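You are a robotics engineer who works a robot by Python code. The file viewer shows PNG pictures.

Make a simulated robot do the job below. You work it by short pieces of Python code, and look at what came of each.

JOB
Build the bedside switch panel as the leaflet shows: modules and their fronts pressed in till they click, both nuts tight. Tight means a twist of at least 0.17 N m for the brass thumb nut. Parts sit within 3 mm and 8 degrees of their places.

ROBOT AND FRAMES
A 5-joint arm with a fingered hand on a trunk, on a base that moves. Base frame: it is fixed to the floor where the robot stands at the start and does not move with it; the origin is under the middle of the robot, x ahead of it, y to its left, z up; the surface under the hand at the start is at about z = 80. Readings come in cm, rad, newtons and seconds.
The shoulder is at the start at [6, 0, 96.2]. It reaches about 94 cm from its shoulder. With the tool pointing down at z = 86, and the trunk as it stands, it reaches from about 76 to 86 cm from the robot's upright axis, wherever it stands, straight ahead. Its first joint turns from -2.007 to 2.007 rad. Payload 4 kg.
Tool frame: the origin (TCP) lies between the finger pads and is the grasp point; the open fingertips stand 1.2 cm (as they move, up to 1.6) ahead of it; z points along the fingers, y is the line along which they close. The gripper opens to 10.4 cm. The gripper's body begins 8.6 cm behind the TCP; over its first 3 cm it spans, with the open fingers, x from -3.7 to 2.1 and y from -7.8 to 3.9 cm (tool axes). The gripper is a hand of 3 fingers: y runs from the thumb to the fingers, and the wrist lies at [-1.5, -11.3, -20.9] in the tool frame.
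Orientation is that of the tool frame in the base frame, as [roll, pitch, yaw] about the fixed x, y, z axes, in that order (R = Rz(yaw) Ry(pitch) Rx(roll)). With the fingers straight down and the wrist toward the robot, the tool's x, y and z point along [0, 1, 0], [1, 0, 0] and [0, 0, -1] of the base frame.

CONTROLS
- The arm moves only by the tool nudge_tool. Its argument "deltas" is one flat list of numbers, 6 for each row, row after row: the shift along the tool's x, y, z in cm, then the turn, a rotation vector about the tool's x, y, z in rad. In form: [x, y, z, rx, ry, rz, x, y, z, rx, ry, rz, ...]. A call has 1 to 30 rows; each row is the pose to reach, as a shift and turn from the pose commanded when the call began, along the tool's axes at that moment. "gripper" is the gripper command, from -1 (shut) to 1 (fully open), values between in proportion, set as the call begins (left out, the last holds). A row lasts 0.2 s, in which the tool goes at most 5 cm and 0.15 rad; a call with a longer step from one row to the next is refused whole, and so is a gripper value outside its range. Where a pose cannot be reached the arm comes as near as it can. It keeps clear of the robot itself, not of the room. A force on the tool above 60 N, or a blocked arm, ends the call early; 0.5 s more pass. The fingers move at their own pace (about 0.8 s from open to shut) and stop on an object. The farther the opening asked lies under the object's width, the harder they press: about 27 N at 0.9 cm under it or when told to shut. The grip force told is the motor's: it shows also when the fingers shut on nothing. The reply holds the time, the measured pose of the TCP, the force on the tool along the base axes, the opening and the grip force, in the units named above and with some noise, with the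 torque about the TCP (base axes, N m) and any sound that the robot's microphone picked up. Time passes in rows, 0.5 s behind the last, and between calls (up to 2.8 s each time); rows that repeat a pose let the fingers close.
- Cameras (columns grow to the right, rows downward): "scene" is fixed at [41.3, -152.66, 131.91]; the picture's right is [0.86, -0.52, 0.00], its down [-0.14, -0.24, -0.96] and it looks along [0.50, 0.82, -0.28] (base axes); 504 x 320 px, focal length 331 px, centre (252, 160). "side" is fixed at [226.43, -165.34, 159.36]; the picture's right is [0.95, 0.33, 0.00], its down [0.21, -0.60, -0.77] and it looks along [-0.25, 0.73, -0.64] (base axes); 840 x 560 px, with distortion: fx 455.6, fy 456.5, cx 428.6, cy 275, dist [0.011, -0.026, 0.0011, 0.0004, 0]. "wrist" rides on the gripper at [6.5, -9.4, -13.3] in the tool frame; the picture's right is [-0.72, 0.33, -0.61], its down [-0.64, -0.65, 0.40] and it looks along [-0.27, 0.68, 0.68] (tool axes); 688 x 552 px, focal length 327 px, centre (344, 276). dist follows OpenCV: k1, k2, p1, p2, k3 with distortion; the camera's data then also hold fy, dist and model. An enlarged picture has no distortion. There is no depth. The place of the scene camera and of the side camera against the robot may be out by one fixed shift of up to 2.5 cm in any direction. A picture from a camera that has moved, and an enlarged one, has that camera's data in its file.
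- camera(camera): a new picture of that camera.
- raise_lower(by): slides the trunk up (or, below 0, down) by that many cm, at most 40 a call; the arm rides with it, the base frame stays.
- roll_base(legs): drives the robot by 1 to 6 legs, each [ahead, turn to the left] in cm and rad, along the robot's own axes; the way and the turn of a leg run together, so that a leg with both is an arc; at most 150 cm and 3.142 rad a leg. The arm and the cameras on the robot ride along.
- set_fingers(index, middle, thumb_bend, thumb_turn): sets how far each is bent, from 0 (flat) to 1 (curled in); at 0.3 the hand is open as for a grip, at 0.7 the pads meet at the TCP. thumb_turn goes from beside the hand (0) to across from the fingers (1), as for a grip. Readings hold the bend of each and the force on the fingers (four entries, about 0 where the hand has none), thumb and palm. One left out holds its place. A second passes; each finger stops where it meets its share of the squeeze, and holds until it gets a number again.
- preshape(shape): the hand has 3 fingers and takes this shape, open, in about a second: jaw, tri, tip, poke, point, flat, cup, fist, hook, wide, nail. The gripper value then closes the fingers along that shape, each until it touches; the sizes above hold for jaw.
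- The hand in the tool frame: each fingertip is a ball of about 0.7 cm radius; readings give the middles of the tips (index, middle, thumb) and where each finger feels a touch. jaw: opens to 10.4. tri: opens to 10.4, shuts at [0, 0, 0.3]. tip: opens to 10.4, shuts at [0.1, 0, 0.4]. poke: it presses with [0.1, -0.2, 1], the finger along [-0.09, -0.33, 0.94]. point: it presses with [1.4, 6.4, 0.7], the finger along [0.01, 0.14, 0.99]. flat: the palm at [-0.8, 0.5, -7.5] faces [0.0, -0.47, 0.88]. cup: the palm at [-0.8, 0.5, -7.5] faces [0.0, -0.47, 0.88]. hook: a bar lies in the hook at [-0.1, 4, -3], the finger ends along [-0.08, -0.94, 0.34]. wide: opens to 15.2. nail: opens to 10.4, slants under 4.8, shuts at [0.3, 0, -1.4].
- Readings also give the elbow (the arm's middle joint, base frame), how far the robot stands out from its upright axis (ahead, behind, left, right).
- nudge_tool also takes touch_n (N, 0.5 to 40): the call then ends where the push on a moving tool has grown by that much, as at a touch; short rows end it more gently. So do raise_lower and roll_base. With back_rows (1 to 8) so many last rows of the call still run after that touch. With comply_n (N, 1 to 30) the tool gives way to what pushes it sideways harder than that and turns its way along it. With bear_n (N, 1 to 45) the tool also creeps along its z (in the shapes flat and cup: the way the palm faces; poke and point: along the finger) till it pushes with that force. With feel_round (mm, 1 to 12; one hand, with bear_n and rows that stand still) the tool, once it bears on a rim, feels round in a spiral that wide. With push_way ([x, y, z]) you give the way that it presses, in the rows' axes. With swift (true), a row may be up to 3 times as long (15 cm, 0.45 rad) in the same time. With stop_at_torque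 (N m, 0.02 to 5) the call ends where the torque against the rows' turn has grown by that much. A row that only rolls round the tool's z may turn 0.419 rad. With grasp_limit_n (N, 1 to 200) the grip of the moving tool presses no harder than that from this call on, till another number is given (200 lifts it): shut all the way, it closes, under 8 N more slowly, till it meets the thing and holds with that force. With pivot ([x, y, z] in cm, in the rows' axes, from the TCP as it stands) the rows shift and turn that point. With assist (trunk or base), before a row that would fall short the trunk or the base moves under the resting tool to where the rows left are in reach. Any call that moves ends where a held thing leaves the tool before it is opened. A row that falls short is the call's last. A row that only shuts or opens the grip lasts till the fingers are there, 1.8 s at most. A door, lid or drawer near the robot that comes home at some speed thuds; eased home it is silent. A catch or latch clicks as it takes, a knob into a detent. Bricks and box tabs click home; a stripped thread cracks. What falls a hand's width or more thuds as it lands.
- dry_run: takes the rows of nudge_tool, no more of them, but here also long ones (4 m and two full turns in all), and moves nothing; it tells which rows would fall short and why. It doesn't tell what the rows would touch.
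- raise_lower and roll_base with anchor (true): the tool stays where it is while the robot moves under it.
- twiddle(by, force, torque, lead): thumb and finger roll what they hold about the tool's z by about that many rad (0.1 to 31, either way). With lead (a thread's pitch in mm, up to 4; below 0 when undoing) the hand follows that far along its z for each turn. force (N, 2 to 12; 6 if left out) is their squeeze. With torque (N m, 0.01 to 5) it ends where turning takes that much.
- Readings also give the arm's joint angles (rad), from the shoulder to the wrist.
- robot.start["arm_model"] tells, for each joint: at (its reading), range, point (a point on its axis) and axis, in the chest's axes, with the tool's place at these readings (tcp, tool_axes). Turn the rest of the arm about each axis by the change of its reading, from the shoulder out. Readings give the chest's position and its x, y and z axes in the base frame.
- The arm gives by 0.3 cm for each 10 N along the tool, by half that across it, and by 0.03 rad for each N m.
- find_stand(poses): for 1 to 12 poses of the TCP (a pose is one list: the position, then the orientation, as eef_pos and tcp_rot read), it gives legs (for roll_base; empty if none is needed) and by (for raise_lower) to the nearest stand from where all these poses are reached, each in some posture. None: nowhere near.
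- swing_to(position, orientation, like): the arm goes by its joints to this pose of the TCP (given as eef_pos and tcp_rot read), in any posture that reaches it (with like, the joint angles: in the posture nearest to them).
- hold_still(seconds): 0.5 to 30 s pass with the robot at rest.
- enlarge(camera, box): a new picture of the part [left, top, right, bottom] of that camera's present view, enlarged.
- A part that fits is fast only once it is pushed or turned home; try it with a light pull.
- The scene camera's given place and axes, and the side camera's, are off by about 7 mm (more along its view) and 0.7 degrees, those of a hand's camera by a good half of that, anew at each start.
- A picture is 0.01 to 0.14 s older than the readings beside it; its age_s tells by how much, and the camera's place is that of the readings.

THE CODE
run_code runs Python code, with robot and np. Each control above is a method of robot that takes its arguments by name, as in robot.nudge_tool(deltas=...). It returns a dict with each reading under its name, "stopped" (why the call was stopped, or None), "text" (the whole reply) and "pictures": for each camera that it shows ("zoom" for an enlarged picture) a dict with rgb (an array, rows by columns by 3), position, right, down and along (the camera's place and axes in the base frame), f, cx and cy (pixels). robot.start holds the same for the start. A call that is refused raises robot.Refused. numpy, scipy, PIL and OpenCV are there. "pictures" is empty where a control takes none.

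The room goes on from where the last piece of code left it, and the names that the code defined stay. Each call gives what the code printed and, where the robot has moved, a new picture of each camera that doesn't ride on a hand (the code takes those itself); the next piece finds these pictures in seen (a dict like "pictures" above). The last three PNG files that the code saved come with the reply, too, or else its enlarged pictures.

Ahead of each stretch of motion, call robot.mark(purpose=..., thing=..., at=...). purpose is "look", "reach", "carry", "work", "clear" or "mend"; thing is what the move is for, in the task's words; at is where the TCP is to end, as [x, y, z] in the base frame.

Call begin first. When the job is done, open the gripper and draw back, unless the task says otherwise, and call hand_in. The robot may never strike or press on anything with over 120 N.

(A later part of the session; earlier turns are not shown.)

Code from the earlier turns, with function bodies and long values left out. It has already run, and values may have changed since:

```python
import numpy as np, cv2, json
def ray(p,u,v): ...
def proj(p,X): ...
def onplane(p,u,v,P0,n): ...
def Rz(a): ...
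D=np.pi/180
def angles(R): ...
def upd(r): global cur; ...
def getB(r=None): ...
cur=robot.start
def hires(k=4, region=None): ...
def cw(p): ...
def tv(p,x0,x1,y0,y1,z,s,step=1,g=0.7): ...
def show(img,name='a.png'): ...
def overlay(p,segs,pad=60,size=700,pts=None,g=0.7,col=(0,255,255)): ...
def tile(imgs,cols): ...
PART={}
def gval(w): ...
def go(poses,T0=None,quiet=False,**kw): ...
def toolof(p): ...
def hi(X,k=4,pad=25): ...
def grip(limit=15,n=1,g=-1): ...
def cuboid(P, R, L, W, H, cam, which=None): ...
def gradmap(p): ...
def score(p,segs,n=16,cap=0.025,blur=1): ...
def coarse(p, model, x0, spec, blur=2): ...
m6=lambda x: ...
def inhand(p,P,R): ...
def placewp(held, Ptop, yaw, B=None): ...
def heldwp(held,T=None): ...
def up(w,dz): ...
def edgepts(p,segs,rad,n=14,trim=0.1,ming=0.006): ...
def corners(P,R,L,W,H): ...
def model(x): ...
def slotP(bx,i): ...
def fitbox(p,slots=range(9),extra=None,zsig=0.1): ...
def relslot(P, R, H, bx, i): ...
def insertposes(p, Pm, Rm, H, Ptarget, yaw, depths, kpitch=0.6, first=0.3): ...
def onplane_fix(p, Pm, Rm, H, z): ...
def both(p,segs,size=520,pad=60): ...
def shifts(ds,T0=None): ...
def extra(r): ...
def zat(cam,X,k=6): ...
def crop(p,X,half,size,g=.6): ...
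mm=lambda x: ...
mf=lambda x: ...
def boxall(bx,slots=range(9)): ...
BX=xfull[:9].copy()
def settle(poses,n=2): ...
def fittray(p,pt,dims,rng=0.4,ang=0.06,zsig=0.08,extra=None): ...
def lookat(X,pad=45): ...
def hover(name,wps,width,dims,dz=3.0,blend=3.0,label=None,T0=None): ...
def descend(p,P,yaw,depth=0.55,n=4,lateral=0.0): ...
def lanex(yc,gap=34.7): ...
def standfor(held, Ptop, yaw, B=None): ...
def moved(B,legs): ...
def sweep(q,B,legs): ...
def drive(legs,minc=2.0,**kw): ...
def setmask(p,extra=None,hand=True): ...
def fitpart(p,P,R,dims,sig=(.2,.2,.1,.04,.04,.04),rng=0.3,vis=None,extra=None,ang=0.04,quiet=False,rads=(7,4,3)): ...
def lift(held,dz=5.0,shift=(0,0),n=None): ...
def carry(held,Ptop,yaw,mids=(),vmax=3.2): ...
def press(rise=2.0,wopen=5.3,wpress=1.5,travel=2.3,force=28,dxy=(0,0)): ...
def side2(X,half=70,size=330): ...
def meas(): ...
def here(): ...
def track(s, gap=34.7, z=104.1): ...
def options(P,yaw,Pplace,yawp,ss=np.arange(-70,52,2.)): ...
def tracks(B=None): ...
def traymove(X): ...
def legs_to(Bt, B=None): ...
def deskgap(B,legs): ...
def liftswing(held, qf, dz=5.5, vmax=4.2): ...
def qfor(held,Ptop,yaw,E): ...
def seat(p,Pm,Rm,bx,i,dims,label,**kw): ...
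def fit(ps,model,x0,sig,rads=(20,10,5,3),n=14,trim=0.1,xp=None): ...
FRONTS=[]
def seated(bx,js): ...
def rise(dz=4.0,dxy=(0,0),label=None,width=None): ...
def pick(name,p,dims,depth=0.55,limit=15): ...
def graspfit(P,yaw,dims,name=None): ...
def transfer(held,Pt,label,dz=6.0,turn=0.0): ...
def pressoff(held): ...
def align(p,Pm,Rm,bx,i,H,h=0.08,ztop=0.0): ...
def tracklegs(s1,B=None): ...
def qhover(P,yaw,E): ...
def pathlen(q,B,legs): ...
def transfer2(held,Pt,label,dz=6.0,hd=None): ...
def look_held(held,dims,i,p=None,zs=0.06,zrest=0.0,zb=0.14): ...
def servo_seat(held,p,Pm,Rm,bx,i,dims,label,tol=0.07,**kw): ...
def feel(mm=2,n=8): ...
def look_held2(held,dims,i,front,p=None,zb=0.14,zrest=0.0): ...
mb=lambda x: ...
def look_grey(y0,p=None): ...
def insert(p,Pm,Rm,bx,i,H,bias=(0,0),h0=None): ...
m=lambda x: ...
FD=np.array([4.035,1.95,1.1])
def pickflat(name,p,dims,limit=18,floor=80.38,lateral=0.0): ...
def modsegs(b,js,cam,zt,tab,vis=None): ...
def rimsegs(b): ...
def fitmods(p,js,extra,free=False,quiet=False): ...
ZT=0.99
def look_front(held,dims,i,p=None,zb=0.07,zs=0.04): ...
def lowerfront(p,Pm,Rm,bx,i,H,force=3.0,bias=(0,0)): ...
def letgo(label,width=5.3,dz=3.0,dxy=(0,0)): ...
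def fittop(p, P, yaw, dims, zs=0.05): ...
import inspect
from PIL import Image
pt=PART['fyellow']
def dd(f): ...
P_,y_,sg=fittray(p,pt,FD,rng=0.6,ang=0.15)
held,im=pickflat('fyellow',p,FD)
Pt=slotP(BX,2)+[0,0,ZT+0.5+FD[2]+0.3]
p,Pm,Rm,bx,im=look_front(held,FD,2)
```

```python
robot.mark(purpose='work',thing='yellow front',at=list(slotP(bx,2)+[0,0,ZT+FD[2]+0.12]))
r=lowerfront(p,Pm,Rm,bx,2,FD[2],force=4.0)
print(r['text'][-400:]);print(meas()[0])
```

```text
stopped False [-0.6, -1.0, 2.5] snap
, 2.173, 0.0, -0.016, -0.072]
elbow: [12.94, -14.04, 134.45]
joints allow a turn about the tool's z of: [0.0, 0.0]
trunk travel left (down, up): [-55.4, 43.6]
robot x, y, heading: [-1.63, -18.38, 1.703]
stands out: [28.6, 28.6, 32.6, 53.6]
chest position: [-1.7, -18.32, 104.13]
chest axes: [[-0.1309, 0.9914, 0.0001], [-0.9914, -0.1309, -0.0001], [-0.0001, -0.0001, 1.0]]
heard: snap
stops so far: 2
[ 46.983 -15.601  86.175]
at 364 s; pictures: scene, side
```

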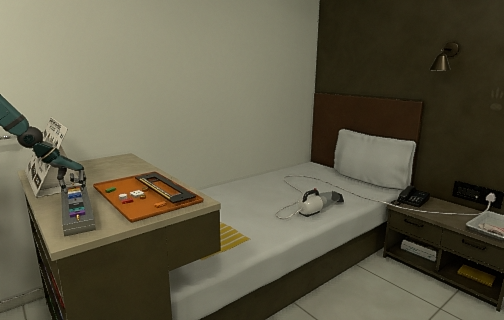

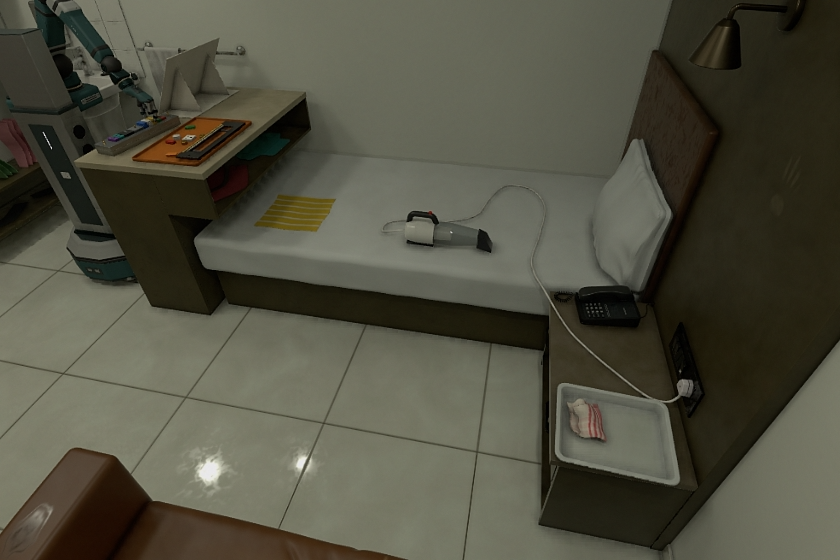

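```python
FRONTS.append(2)
for nm,i in (('fgreen',1),('fred',0)):
    pt=PART[nm];pt['p'][2]=81.5
    print(nm,pt['p'],pt['yaw']/D)
    for o in options(pt['p'],pt['yaw'],slotP(BX,i)+[0,0,2.1],BX[3],np.arange(0,48,3.)): print('   ',o)
dd(tracklegs);dd(drive);dd(liftswing);dd(qhover);dd(sweep)
```

```text
fgreen [60.5   -8.573 81.5  ] 32.493187331477785
    (0, 1, 64, 1.33, 6.8, 35, 98, 6.6)
    (3, -1, 66, 1.4, 6.4, 37, 100, 6.2)
    (6, -3, 68, 1.46, 6.1, 39, 103, 5.9)
    (9, -4, 71, 1.51, 5.7, 41, 105, 5.5)
    (12, -6, 73, 1.56, 5.2, 43, 107, 5.1)
    (15, -8, 75, 1.6, 4.8, 46, 109, 4.7)
    (18, -10, 78, 1.64, 4.4, 48, 112, 4.3)
    (21, -12, 80, 1.67, 4.0, 51, 114, 3.9)
    (24, -14, 83, 1.7, 3.5, 54, 117, 3.5)
    (27, -16, 85, 1.72, 3.1, 57, 119, 3.1)
    (30, -18, 88, 1.74, 2.6, 60, 122, 2.6)
    (33, -21, 90, 1.76, 2.1, 63, 124, 2.2)
    (36, -23, 93, 1.77, 1.7, 67, 127, 1.7)
fred [ 63.938 -24.14   81.5  ] -2.10806906298075
    (0, 17, 78, 1.64, 21.1, 18, 78, 8.3)
    (3, 15, 81, 1.65, 20.5, 20, 80, 7.8)
    (6, 13, 83, 1.66, 20.0, 23, 83, 7.4)
    (9, 11, 86, 1.66, 19.5, 25, 85, 6.9)
    (12, 9, 88, 1.66, 19.0, 28, 88, 6.5)
    (15, 7, 91, 1.66, 18.5, 30, 90, 6.1)
    (18, 5, 93, 1.65, 18.0, 32, 93, 5.6)
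    (21, 3, 96, 1.64, 17.5, 35, 95, 5.3)
    (24, 1, 98, 1.62, 17.1, 37, 98, 4.9)
    (27, -1, 101, 1.6, 16.6, 39, 100, 4.5)
    (30, -3, 103, 1.57, 16.2, 42, 103, 4.2)
    (33, -4, 106, 1.54, 15.8, 44, 105, 3.9)
    (36, -6, 108, 1.5, 15.5, 46, 107, 3.5)
    (39, -8, 110, 1.46, 15.1, 49, 110, 3.2)
    (42, -10, 112, 1.41, 14.8, 51, 112, 2.9)
    (45, -11, 114, 1.36, 14.4, 53, 114, 2.7)
tracklegs B pop_jump getB call0 jump_for B =B tracks B call1 =s0 s0 1 compare_148 pop_jump s1 -1 compare_18 pop_jump legs_to track 0 call1 B call2 =l1, l1 legs_to track s1 call1 moved B, l1 call2 call2 + return_v s0 -1 compare_18 pop_jump s1 1 compare_148 pop_jump legs_to track 0 call1 B call2 =l1, l1 legs_to track s1 call1 moved B, l1 call2 call2 + return_v legs_to track s1 call1 B call2 return_v

drive getB call0 =B sweep getq call0 B, legs call3 =c, c minc compare_188 pop_jump  'leaflet in the drive' c build_tu2 call0 raise_va1 moved B, legs call2 =E upd robot roll_base () 'legs' legs get_iter a b build_li0 get_iter for_iter27 unpack_s2 =a, b float a call1 float b call1 build_li2 list_app2 jump_bac end_for =b =a build_ma1 kw dict_mer1 call_fun1 call1 =r getB call0 =Bn print 'base' Bn None 2 binary_s round Bn 3 binary_s D / 2 call2 'planned' E None 2 binary_s round E 3 binary_s D / 2 call2 'off lane' round Bn 0 binary_s lanex Bn 1 binary_s call1 - 2 call2 'stop' r 'stopped' binary_s r get|self 'heard' call1 call11 r return_v =b =a reraise0

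liftswing here call0 =T0 getB call0 =B heldwp held, T0 call2 =w ik build_li0 T0 list_ext1 B list_app1 call_int6 call_fun0 =q0 fk q0, B call2 =T0f cpath w up w, dz call2 build_li2 B 10 held 0 binary_s True ('n', 'off', 'lin') call_kw5 =ups, q0 build_li1 ups get_iter P R build_li0 get_iter for_iter17 unpack_s2 =P, R ik P, R B call3 list_app2 jump_bac end_for =R =P + =Q Q 6 binary_s Q -1 binary_s =qb, qa qb, qf qb - min 0.5 5.0 max 5.0 np linalg norm|self fk qf, B call2 0 binary_s fk qb, B call2 0 binary_s - call1 call2 / call2 * + =qc Q None 6 binary_s np linspace|self 0 1 8 call3 get_iter t build_li0 get_iter for_iter38 =t 1 t - 2 ** qa * 2 t * 1 t - * qb * + t t * qc * + list_app2 jump_bac end_for =t + np linspace|self 0 1 20 call3 1 None binary_s get_iter t build_li0 get_iter for_iter13 =t qc, qf qc - t * + list_app2 jump_bac end_for =t + =Q Q get_iter q build_li0 get_iter for_iter15 =q fk q B call2 list_app2 jump_bac end_for =Ps =q zip Ps Ps 1 None binary_s call2 get_iter a b build_li0 get_iter for_iter111 unpack_s2 =a =b max np linalg norm|self a 0 binary_s b 0 binary_s - call1 28 Rot from_matrix|self a 1 binary_s T b 1 binary_s @ call1 magnitude|self call0 * call2 list_app2 jump_bac end_for =ds =a =b np r_ 0 np cumsum|self ds call1 build_tu2 binary_s =s min 30 max 3 int np ceil|self 1.57 s -1 binary_s * vmax / call1 call1 call2 call2 =n ease n call1 s -1 binary_s * =u np array|self Q call1 =Q u get_iter v k build_li0 get_iter for_iter88 =v fk np array|self range 5 call1 get_iter k build_li0 get_iter for_iter33 =k np interp|self v s Q None None build_sl2 k build_tu2 binary_s call3 list_app2 jump_bac end_for =k call1 B call2 list_app2 jump_bac end_for =poses =v =k np array|self poses get_iter P R build_li0 get_iter for_iter18 unpack_s2 =P, R P, R held 0 binary_s @ + 2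 binary_s list_app2 jump_bac end_for =R =P call1 =zs zs np argmax|self zs w 0 binary_s 2 binary_s dz + 1 - compare_132 call1 None binary_s min|self call0 min w 0 binary_s 2 binary_s dz + zs -1 binary_s call2 1.2 - compare_148 pop_jump  zs call0 raise_va1 go poses T0f True ('quiet',) call_kw3 return_v =R =P reraise0 =t reraise0 =t reraise0 =q reraise0 =b =a reraise0 =k reraise0 =k =v reraise0 =R =P reraise0

qhover orient np array|self P float call2 yaw 0 E TIPC call5 unpack_s2 =R, ph ik P, R TIPC @ - R, E call3 return_v

sweep 99 =c build_li0 =lo enumerate legs call1 get_iter for_iter92 unpack_s2 =i unpack_s2 =s, t np linspace|self 0 1 12 call3 get_iter for_iter57 =u min c clear q moved B list legs None i binary_s call1 s, u * t, u * build_li2 build_li1 + call2 call2 call2 =c jump_bac end_for jump_bac end_for c return_v
at 364 s; pictures: none, as the robot has not moved
```

```python
letgo('yellow front',5.3,3.2)
pchk=lookat(corners(slotP(BX,2)+[0,0,2.1],Rz(BX[3]),6,12,2))
robot.mark(purpose='reach',thing='green front',at=list(PART['fgreen']['p']))
legs=tracklegs(9);print(legs,deskgap(getB(),legs));drive(legs)
p=hover('fgreen',[lambda w,t:(np.array([57.5,-18,88.6]),0.75*t[1]+0.25*w[1],0.0)],5.3,FD,dz=3.2,blend=6,label='green front')
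pt=PART['fgreen']
P_,y_,sg=fittray(p,pt,FD,rng=0.6,ang=0.1)
show(tile([overlay(cw(p),sg,60,500),crop(pchk,slotP(BX,2)+[0,0,1.5],300,500)],2))
```

```text
[[-27.571479872093676, 0]] 35.2
base [  2.09 -45.97] 97.78 planned [  1.922 -45.644] 97.53 off lane -0.16 stop None None
t 370.7 P [60.62 -8.6  85.16] ang [32.456 -0.205 -4.068] F [0.4, -0.7, 0.0] M [0.0, -0.01, 0.01] w 5.27 gf 0.1 stop None {"joints allow a turn about the tool's z of": [0.0, 0.0], 'stops so far': 2}
part [60.557 -8.527 81.393] rpy [ 0.002  0.011 32.925] 0.99 171 161 0.36
at 371 s; pictures: scene, side, a.png
```

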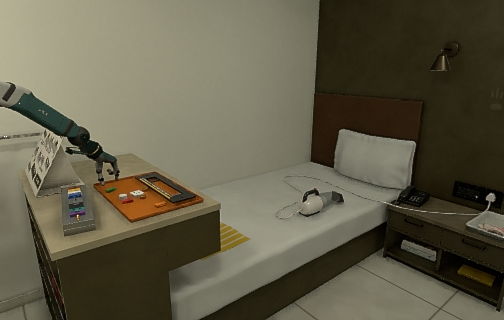

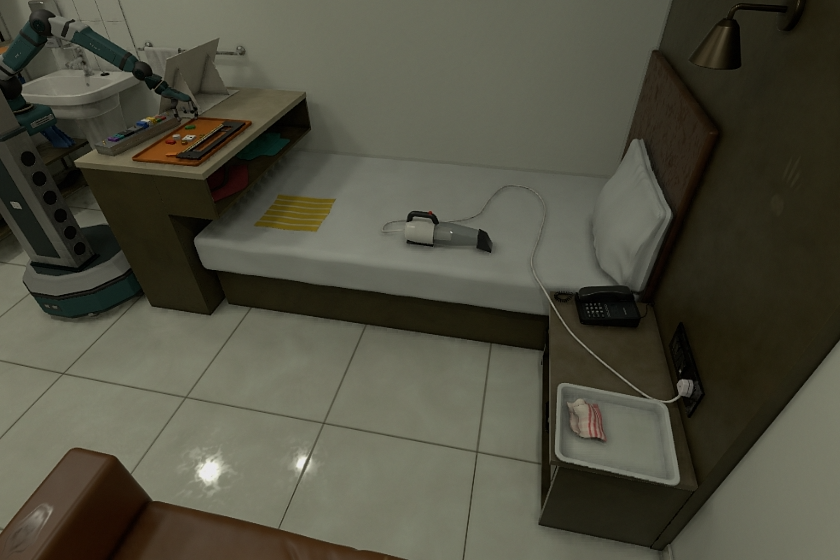

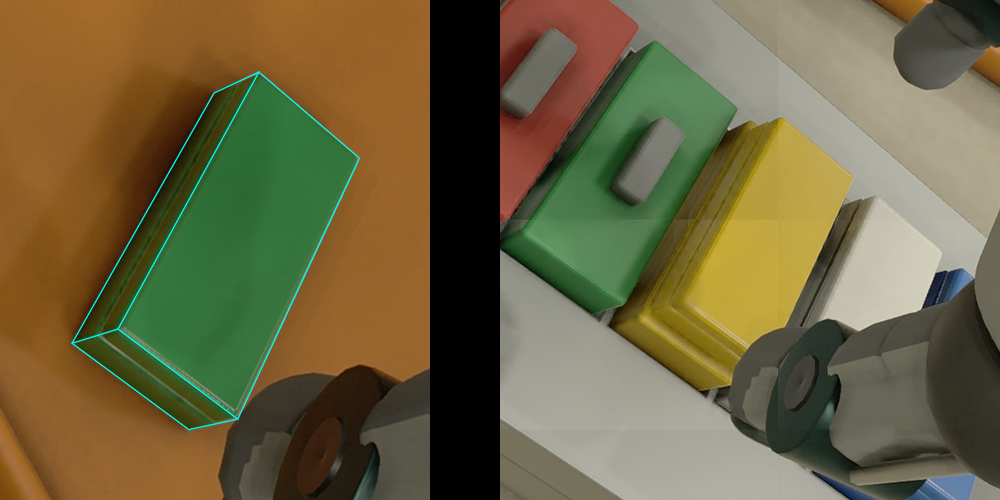

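```python
pt['p']=P_.copy();pt['yaw']=float(y_)
ph=hires(4,[150,200,480,500])
show(tile([tv(ph,54,65,-14,-3,80.38,45,1),tv(ph,54,65,-14,-3,81.38,45,1)],2))
print(cur['fingertips'],cur['width'])
dd(gval)
```

```text
[[-0.01, 3.37, 0.41], [-0.89, -0.39, -4.72], [-0.05, -3.49, 0.32]] 5.27
gval float np clip|self 2 w * 10.4 / 1 - -1 1 call3 call1 return_v
at 371 s; pictures: a.png
```

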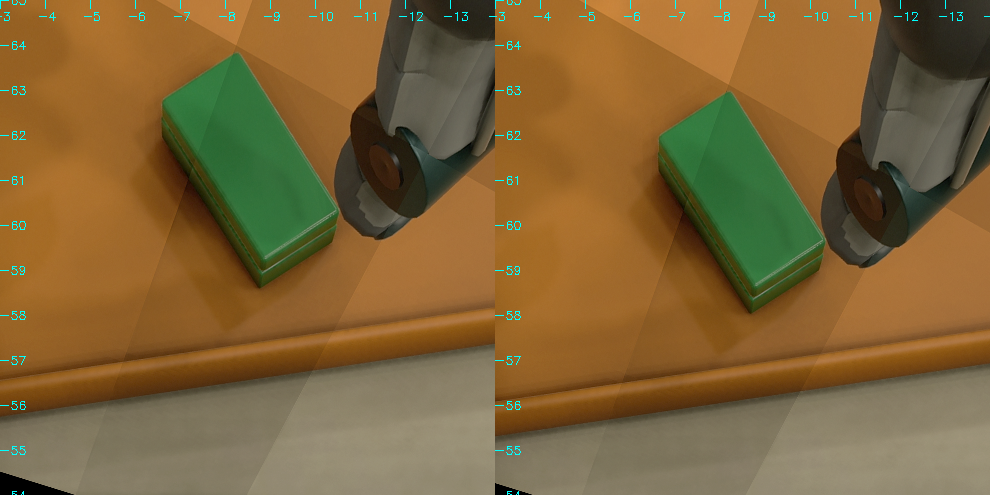

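```python
def pickflat2(name,p,dims,limit=18,floor=80.38,lateral=0.0,along=0.0,width=None,fit=True):
    pt=PART[name];P=np.array(pt['p'])+Rz(pt['yaw'])@[along,0,0]
    poses,T0=descend(p,P,pt['yaw'],P[2]-(floor+0.75+0.6),n=4,lateral=lateral)
    poses+=[(poses[-1][0]-[0,0,d],poses[-1][1]) for d in np.arange(0.15,1.21,0.15)]
    kw={} if width is None else dict(gripper=gval(width))
    r=go(poses,T0,touch_n=2.5,quiet=True,**kw);z=meas()[0][2]
    print('touch at',round(z,2),bool(r['stopped']),r.get('touch'),r['width'])
    assert r['stopped'] and z<floor+1.5,'touched too high or not at all'
    r=upd(robot.nudge_tool(deltas=[0,0,-0.05,0,0,0]*3,gripper=-1,grasp_limit_n=limit))
    print('w',r['width'],r['contact_force'],r.get('touch'),r['fingertips'])
    if not fit: return r
    held,pg,sg=graspfit(pt['p'],pt['yaw'],dims)
    return held,overlay(cw(pg),sg,40,330)
held,im=pickflat2('fgreen',p,FD,along=0.2,width=4.6)
show(im)
```

```text
touch at 81.59 True [[0.32, 3.15, 1.16], None, None] 4.41
w 3.43 [-0.3, 0.3, 0.2] [[0.01, 2.07, 0.41], None, [-0.01, -2.04, 0.28]] [[0.01, 2.55, 0.39], [-0.87, -0.39, -5.67], [0.01, -2.5, 0.29]]
part [60.898 -8.542 81.264] rpy [ 0.898  0.58  31.737] 0.73 125 99 0.72
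in hand [-0.093  0.008  0.228] tips middle 0.025
at 375 s; pictures: scene, side, a.png
```

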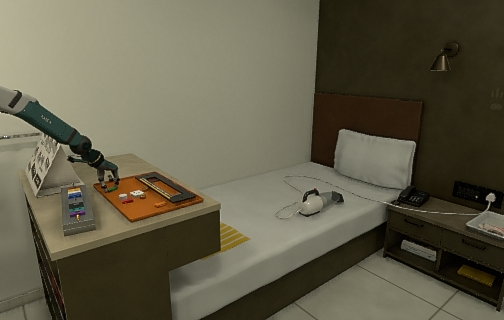

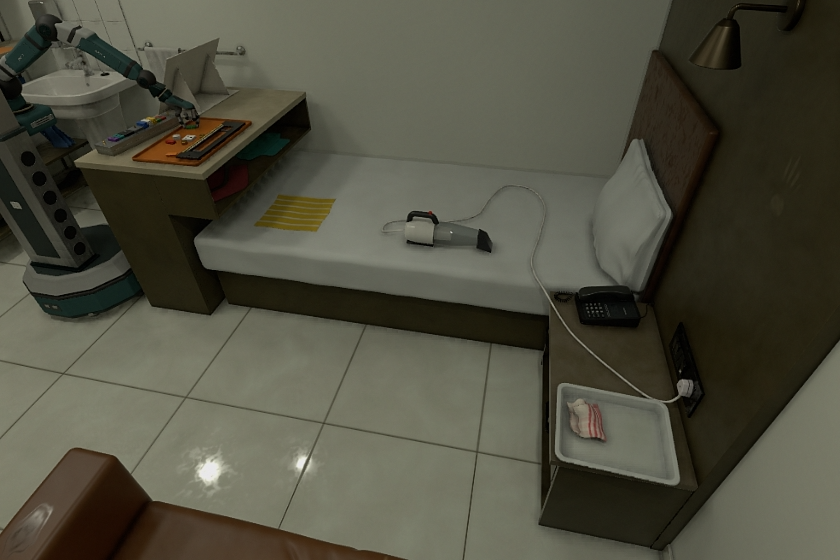

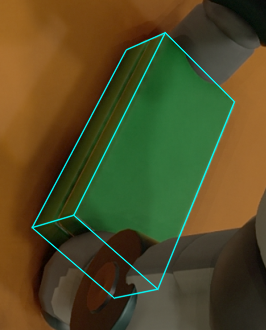

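```python
Pt=slotP(BX,1)+[0,0,ZT+0.5+FD[2]+0.3]
transfer2(held,Pt,'green front')
p,Pm,Rm,bx,im=look_front(held,FD,1)
show(im)
```

```text
legs [[32.527  0.   ]] gap 35.1 qf [ 1.85   0.301  2.148  0.032 -0.168]
base [ -2.36 -14.1 ] 98.01 planned [ -2.305 -13.781] 97.76 off lane -0.42 stop None None
tilt left 0.27
t 382.3 P [ 46.87 -13.05  87.11] ang [-0.52  -0.491 -4.813] F [-0.3, 0.3, 0.0] M [-0.03, -0.01, 0.05] w 3.44 gf 17.9 stop None {'mean force': [0.15, 0.09, -0.34], 'touch': [[-0.01, 2.12, 0.4], None, [-0.1, -2.02, 0.32]], "joints allow a turn about the tool's z of": [0.0, 0.0], 'stops so far': 2}
mods [ 46.87  -10.763  84.014] -1.77  0.61 370 309 0.46
part [ 46.849 -13.297  86.876] rpy [ 0.202 -0.186 -0.884] 0.73 119 97 0.67
in hand [-0.138 -0.006  0.211] tips [0.01 2.55 0.39] [ 0.01 -2.5   0.29]
bottom against slot [0.014 0.005 0.843] rpy [ 0.202 -0.186  0.887]
at 382 s; pictures: scene, side, a.png
```

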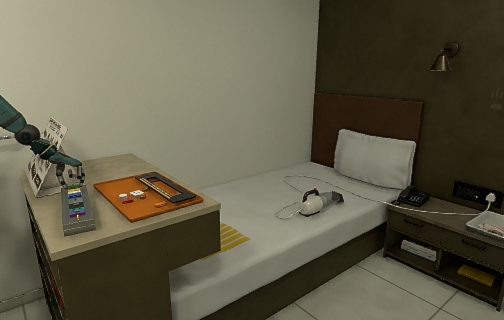

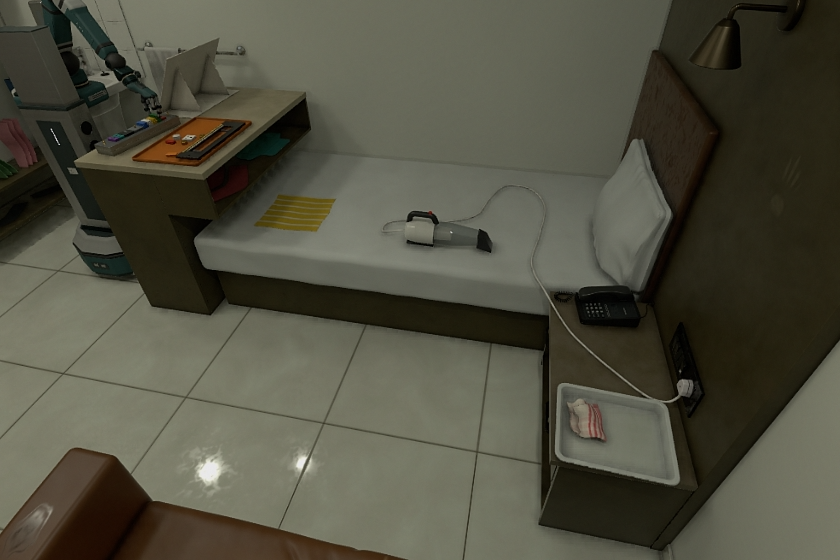

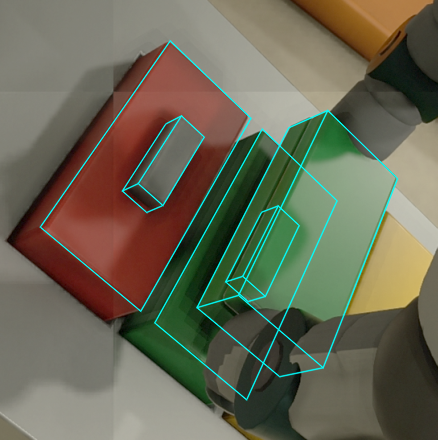

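```python
robot.mark(purpose='work',thing='green front',at=list(slotP(bx,1)+[0,0,ZT+FD[2]+0.12]))
r=lowerfront(p,Pm,Rm,bx,1,FD[2],force=4.0)
print(meas()[0])
```

```text
stopped True [0.9, 0.8, 1.7] snap
[ 46.868 -13.111  86.099]
at 385 s; pictures: scene, side
```

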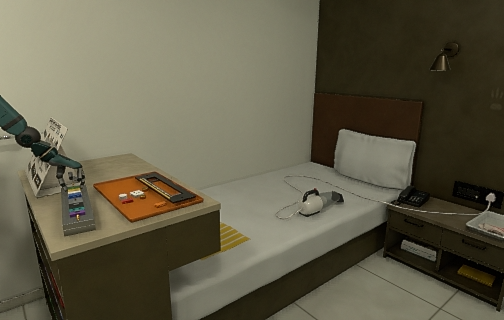

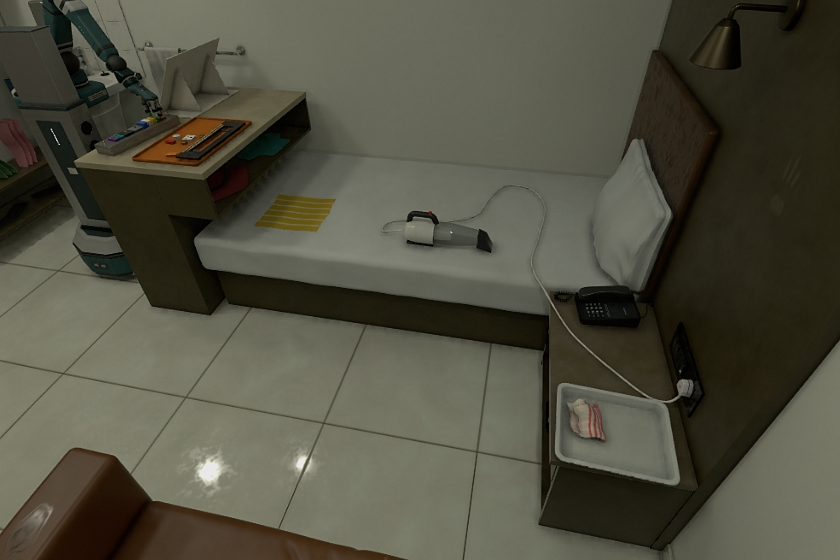

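```python
FRONTS.append(1)
letgo('green front',5.0,3.2)
pchk=lookat(corners(slotP(BX,1)+[0,0,2.1],Rz(BX[3]),6,12,2))
pt=PART['fred'];pt['p']=np.array([64.1,-24.4,81.5])
robot.mark(purpose='reach',thing='red front',at=list(pt['p']))
legs=tracklegs(24);print(legs,deskgap(getB(),legs));drive(legs)
p=hover('fred',[lambda w,t:(np.array([59.5,-26,88.4]),t[1],0.0)],5.0,FD,dz=3.2,blend=4,label='red front')
P_,y_,sg=fittray(p,pt,FD,rng=0.6,ang=0.1)
show(tile([overlay(cw(p),sg,160,500),crop(pchk,slotP(BX,1)+[0,0,1.5],300,500)],2))
```

```text
[[-16.874171899641077, 0]] 35.2
base [ -0.15 -30.29] 98.01 planned [ -0.008 -30.769] 98.01 off lane -0.34 stop None None
t 390.7 P [ 64.52 -24.47  85.26] ang [-2.051 -0.034  0.344] F [0.6, 0.2, -0.5] M [0.01, 0.01, 0.01] w 4.99 gf 0.1 stop None {"joints allow a turn about the tool's z of": [0.0, 0.0], 'stops so far': 2}
part [ 64.    -24.621  81.344] rpy [ 0.006  0.012 -1.372] 0.85 157 140 0.65
at 391 s; pictures: scene, side, a.png
```

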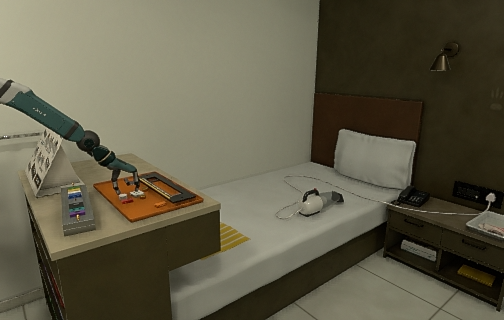

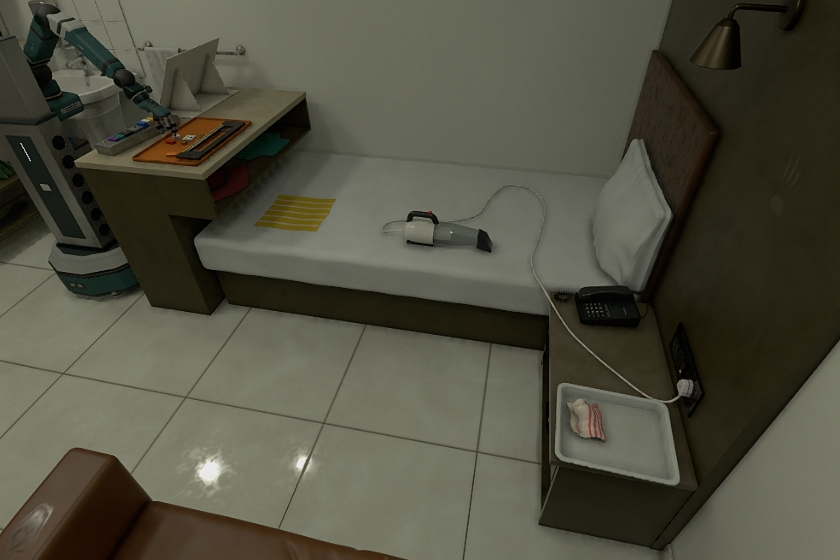

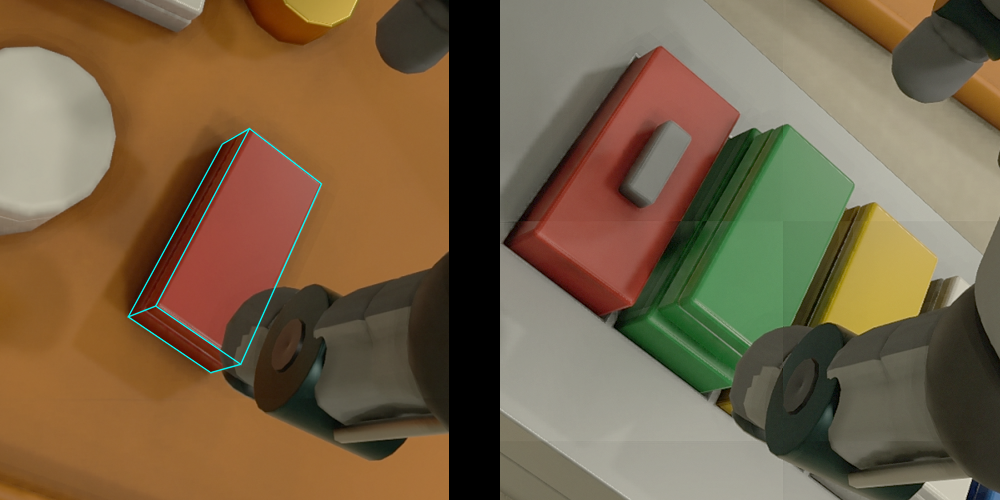

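```python
PK=hires(4,[60,40,460,460])
pt['p']=P_.copy();pt['yaw']=float(y_)
held,im0=pickflat2('fred',p,FD)
Pt=slotP(BX,0)+[0,0,ZT+0.5+FD[2]+0.3]
assert 3.2<cur['width']<3.9
transfer2(held,Pt,'red front')
p,Pm,Rm,bx,im=look_front(held,FD,0)
show(tile([im0,im],2))
```

```text
touch at 81.67 True [[0.31, 3.52, 1.19], None, None] 4.98
w 3.4 [-0.7, -0.1, -0.1] [[0.14, 2.05, 0.47], None, [-0.04, -2.13, 0.3]] [[0.02, 2.33, 0.38], [-0.75, -0.22, -5.69], [-0.06, -2.61, 0.32]]
part [ 64.036 -24.581  81.244] rpy [ 1.744 -0.319  0.063] 0.72 121 102 0.67
in hand [-0.135 -0.087  0.408] tips middle -0.14
legs [[17.18  0.  ]] gap 35.2 qf [ 1.82   0.306  2.129  0.065 -0.066]
base [ -2.49 -12.98] 98.08 planned [ -2.557 -13.308] 98.02 off lane -0.4 stop None None
tilt left -0.25
t 400.1 P [ 46.89 -10.59  87.16] ang [-3.04   0.435 -2.005] F [0.8, 0.2, 1.1] M [0.03, 0.04, 0.0] w 3.29 gf 18.0 stop None {'mean force': [0.11, 0.39, 0.08], 'touch': [[-0.03, 2.03, 0.44], None, [0.19, -2.15, 0.27]], "joints allow a turn about the tool's z of": [0.0, 0.0], 'stops so far': 2}
mods [ 46.833 -10.69   84.04 ] -1.73  0.48 228 220 0.32
part [ 46.705 -10.703  86.863] rpy [ 1.136 -1.371 -4.186] 0.67 114 83 0.65
in hand [-0.145 -0.067  0.376] tips [0.04 2.35 0.42] [ 0.16 -2.64  0.27]
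bottom against slot [-0.144  0.037  0.804] rpy [ 1.136 -1.371 -2.453]
at 400 s; pictures: scene, side, a.png
```

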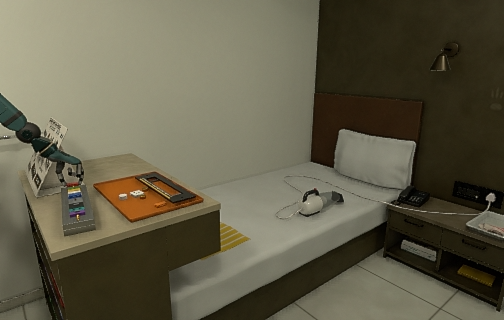

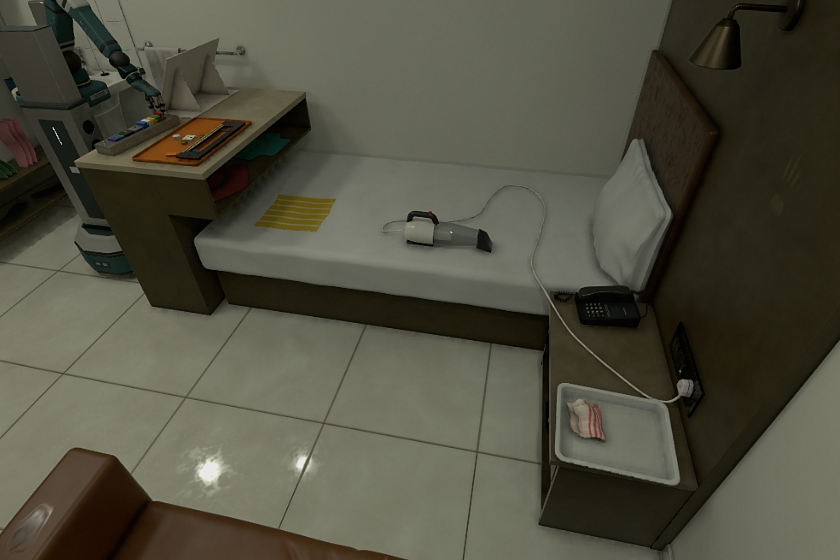

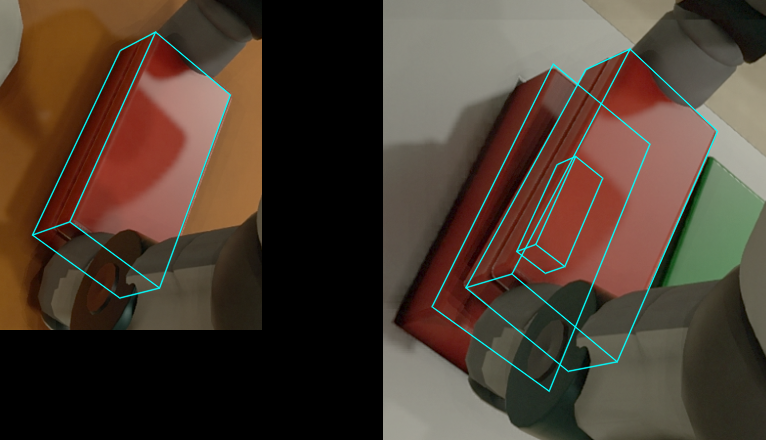

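```python
P,R=toolof(p)
res=[]
for dy in (-4,-2,0,2):
    P0=P+R@held[0];R0=Rz(dy*D)@R@held[1]
    Pm2,Rm2,sg2=fitpart(p,P0,R0,FD,rng=0.15,ang=0.015,sig=(.2,.2,.1,.04,.02,.04))
    res.append((Pm2,Rm2,sg2))
show(tile([both(p,res[0][2],450,40),both(p,res[1][2],450,40)],1))
```

```text
part [ 46.721 -10.597  86.91 ] rpy [-3.255  0.057 -6.007] 0.73 123 87 0.5
part [ 46.654 -10.62   86.943] rpy [-0.403 -0.986 -5.244] 0.71 116 100 0.46
part [ 46.665 -10.672  86.924] rpy [ 1.431 -1.068 -4.434] 0.65 117 84 0.64
part [ 46.697 -10.758  86.818] rpy [-2.082 -0.021 -0.265] 0.58 94 58 1.23
at 400 s; pictures: a.png
```

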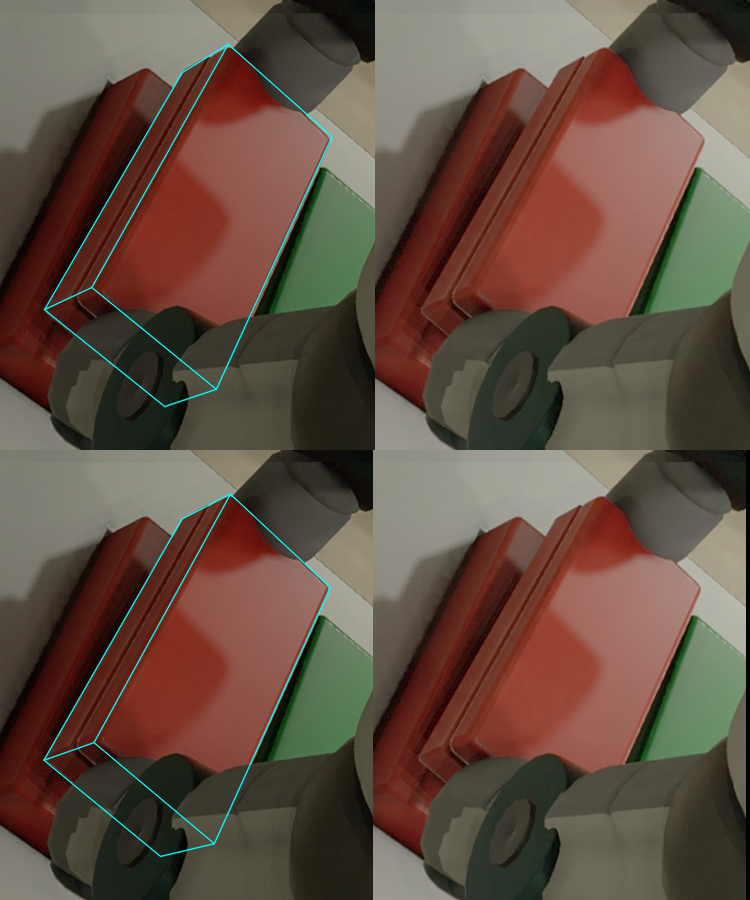

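```python
Pm,Rm,_=res[1];relslot(Pm-[0,0,ZT],Rm,FD[2],bx,0)
robot.mark(purpose='work',thing='red front',at=list(slotP(bx,0)+[0,0,ZT+FD[2]+0.3]))
r=lowerfront(p,Pm,Rm,bx,0,FD[2],force=4.0)
print(meas()[0],np.array(angles(meas()[1]))/D)
```

```text
bottom against slot [-0.206  0.088  0.884] rpy [-0.403 -0.986 -3.512]
stopped True [0.0, -1.3, 2.2] snap
[ 47.106 -10.642  86.188] [ 0.424  0.229 -4.296]
at 403 s; pictures: scene, side
```

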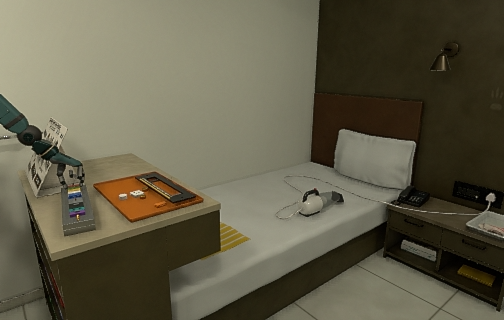

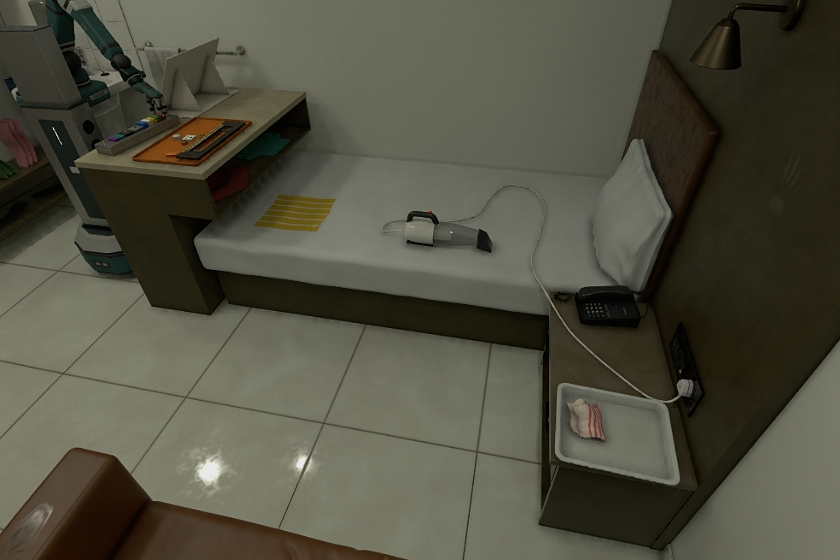

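```python
FRONTS.append(0)
a=crop(PK,np.array([63.3,-19.9,81.5]),260,560);b=crop(PK,np.array([69,-19.5,81.3]),330,560)
show(tile([a,b],2))
Image.fromarray(tile([tv(PK,59,76,-27,-12,82.0,36,1),tv(PK,59,76,-27,-12,81.35,36,1)],2)).save('b.png')
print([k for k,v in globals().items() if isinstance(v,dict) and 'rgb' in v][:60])
```

```text
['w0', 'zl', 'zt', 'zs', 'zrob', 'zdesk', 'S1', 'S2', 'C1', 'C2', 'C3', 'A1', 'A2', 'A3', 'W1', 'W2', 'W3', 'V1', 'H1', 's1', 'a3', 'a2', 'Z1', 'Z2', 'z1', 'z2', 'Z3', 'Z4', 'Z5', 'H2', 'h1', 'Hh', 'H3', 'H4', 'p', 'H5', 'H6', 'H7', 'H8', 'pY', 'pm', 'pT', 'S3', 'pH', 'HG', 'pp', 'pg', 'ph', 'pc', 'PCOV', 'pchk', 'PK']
at 403 s; pictures: a.png, b.png
```

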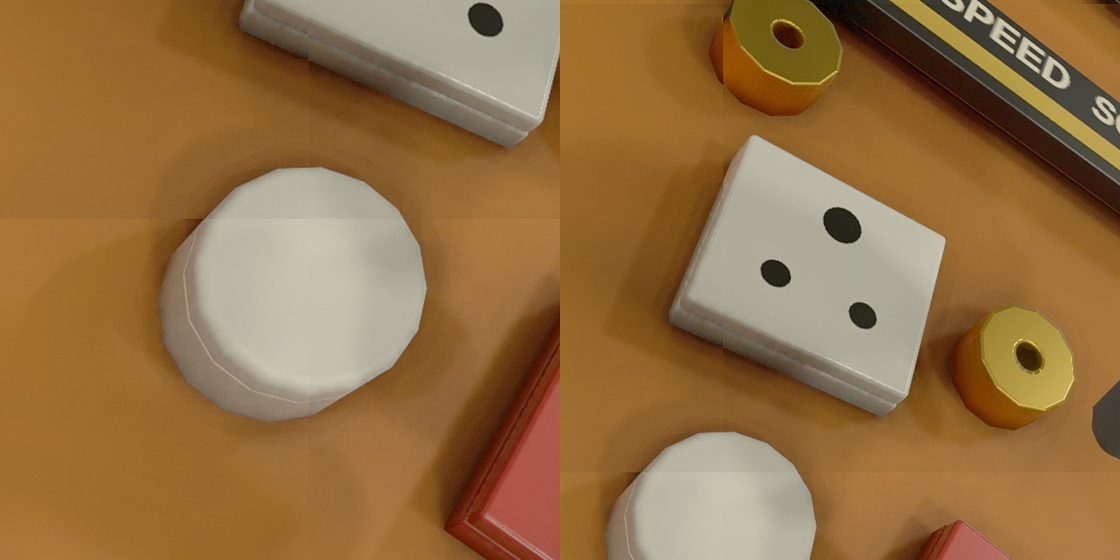

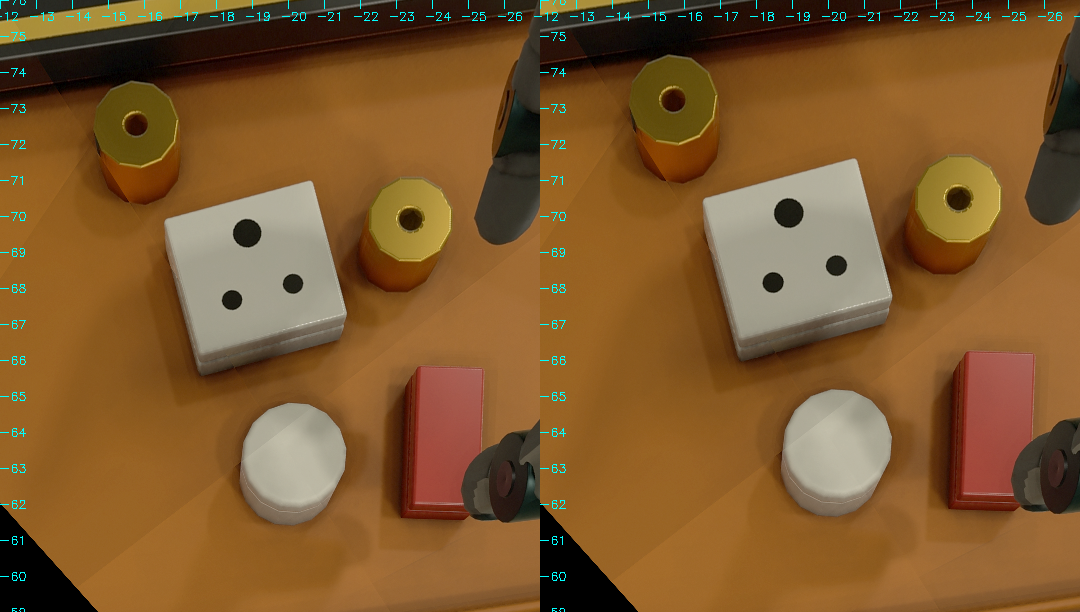

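```python
dd(fitpart)
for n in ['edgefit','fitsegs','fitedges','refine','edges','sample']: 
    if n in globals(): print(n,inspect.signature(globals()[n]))
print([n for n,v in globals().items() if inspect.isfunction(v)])
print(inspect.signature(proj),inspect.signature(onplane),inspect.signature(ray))
```

```text
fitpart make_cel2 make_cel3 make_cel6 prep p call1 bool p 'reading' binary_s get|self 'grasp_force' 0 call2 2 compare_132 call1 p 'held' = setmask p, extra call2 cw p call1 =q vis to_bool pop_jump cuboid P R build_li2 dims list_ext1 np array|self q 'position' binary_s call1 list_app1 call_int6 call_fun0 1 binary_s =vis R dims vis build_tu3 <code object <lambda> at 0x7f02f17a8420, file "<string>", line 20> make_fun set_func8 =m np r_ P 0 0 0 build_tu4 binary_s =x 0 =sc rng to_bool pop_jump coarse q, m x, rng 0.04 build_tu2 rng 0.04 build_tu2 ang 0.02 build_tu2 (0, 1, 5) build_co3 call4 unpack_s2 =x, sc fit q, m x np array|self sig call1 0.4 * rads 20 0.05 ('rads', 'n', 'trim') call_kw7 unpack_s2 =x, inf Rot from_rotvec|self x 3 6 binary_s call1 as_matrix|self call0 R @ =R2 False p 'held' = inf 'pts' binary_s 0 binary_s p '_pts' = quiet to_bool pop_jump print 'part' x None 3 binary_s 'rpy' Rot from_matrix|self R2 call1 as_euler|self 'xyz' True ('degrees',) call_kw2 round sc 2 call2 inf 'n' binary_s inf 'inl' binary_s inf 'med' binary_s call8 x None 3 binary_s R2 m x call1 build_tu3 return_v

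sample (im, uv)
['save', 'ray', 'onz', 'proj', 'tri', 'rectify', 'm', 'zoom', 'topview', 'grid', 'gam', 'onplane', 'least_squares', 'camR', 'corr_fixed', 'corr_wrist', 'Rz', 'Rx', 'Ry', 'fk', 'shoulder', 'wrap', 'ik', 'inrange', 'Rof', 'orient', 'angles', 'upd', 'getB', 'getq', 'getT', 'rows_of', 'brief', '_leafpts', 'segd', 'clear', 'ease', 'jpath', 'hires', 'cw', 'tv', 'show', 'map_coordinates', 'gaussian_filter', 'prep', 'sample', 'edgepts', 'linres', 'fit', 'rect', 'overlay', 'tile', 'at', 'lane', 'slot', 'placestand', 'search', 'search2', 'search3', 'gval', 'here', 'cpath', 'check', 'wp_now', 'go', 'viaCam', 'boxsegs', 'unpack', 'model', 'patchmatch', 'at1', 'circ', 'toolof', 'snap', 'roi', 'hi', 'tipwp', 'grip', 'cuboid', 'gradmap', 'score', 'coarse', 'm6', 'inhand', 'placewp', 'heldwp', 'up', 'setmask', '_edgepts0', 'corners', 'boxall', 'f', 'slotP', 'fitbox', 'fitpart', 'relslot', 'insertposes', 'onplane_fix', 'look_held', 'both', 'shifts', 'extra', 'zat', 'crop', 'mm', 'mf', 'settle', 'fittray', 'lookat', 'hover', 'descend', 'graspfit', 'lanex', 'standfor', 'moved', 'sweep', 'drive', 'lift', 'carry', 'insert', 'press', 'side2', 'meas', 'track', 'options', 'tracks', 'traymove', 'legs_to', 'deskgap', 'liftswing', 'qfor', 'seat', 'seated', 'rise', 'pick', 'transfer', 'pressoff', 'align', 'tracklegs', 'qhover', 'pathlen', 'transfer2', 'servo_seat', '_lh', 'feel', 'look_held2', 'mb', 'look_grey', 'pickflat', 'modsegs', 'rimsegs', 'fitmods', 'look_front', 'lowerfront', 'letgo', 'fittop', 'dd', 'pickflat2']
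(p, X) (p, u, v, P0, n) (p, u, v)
at 403 s; pictures: none, as the robot has not moved
```

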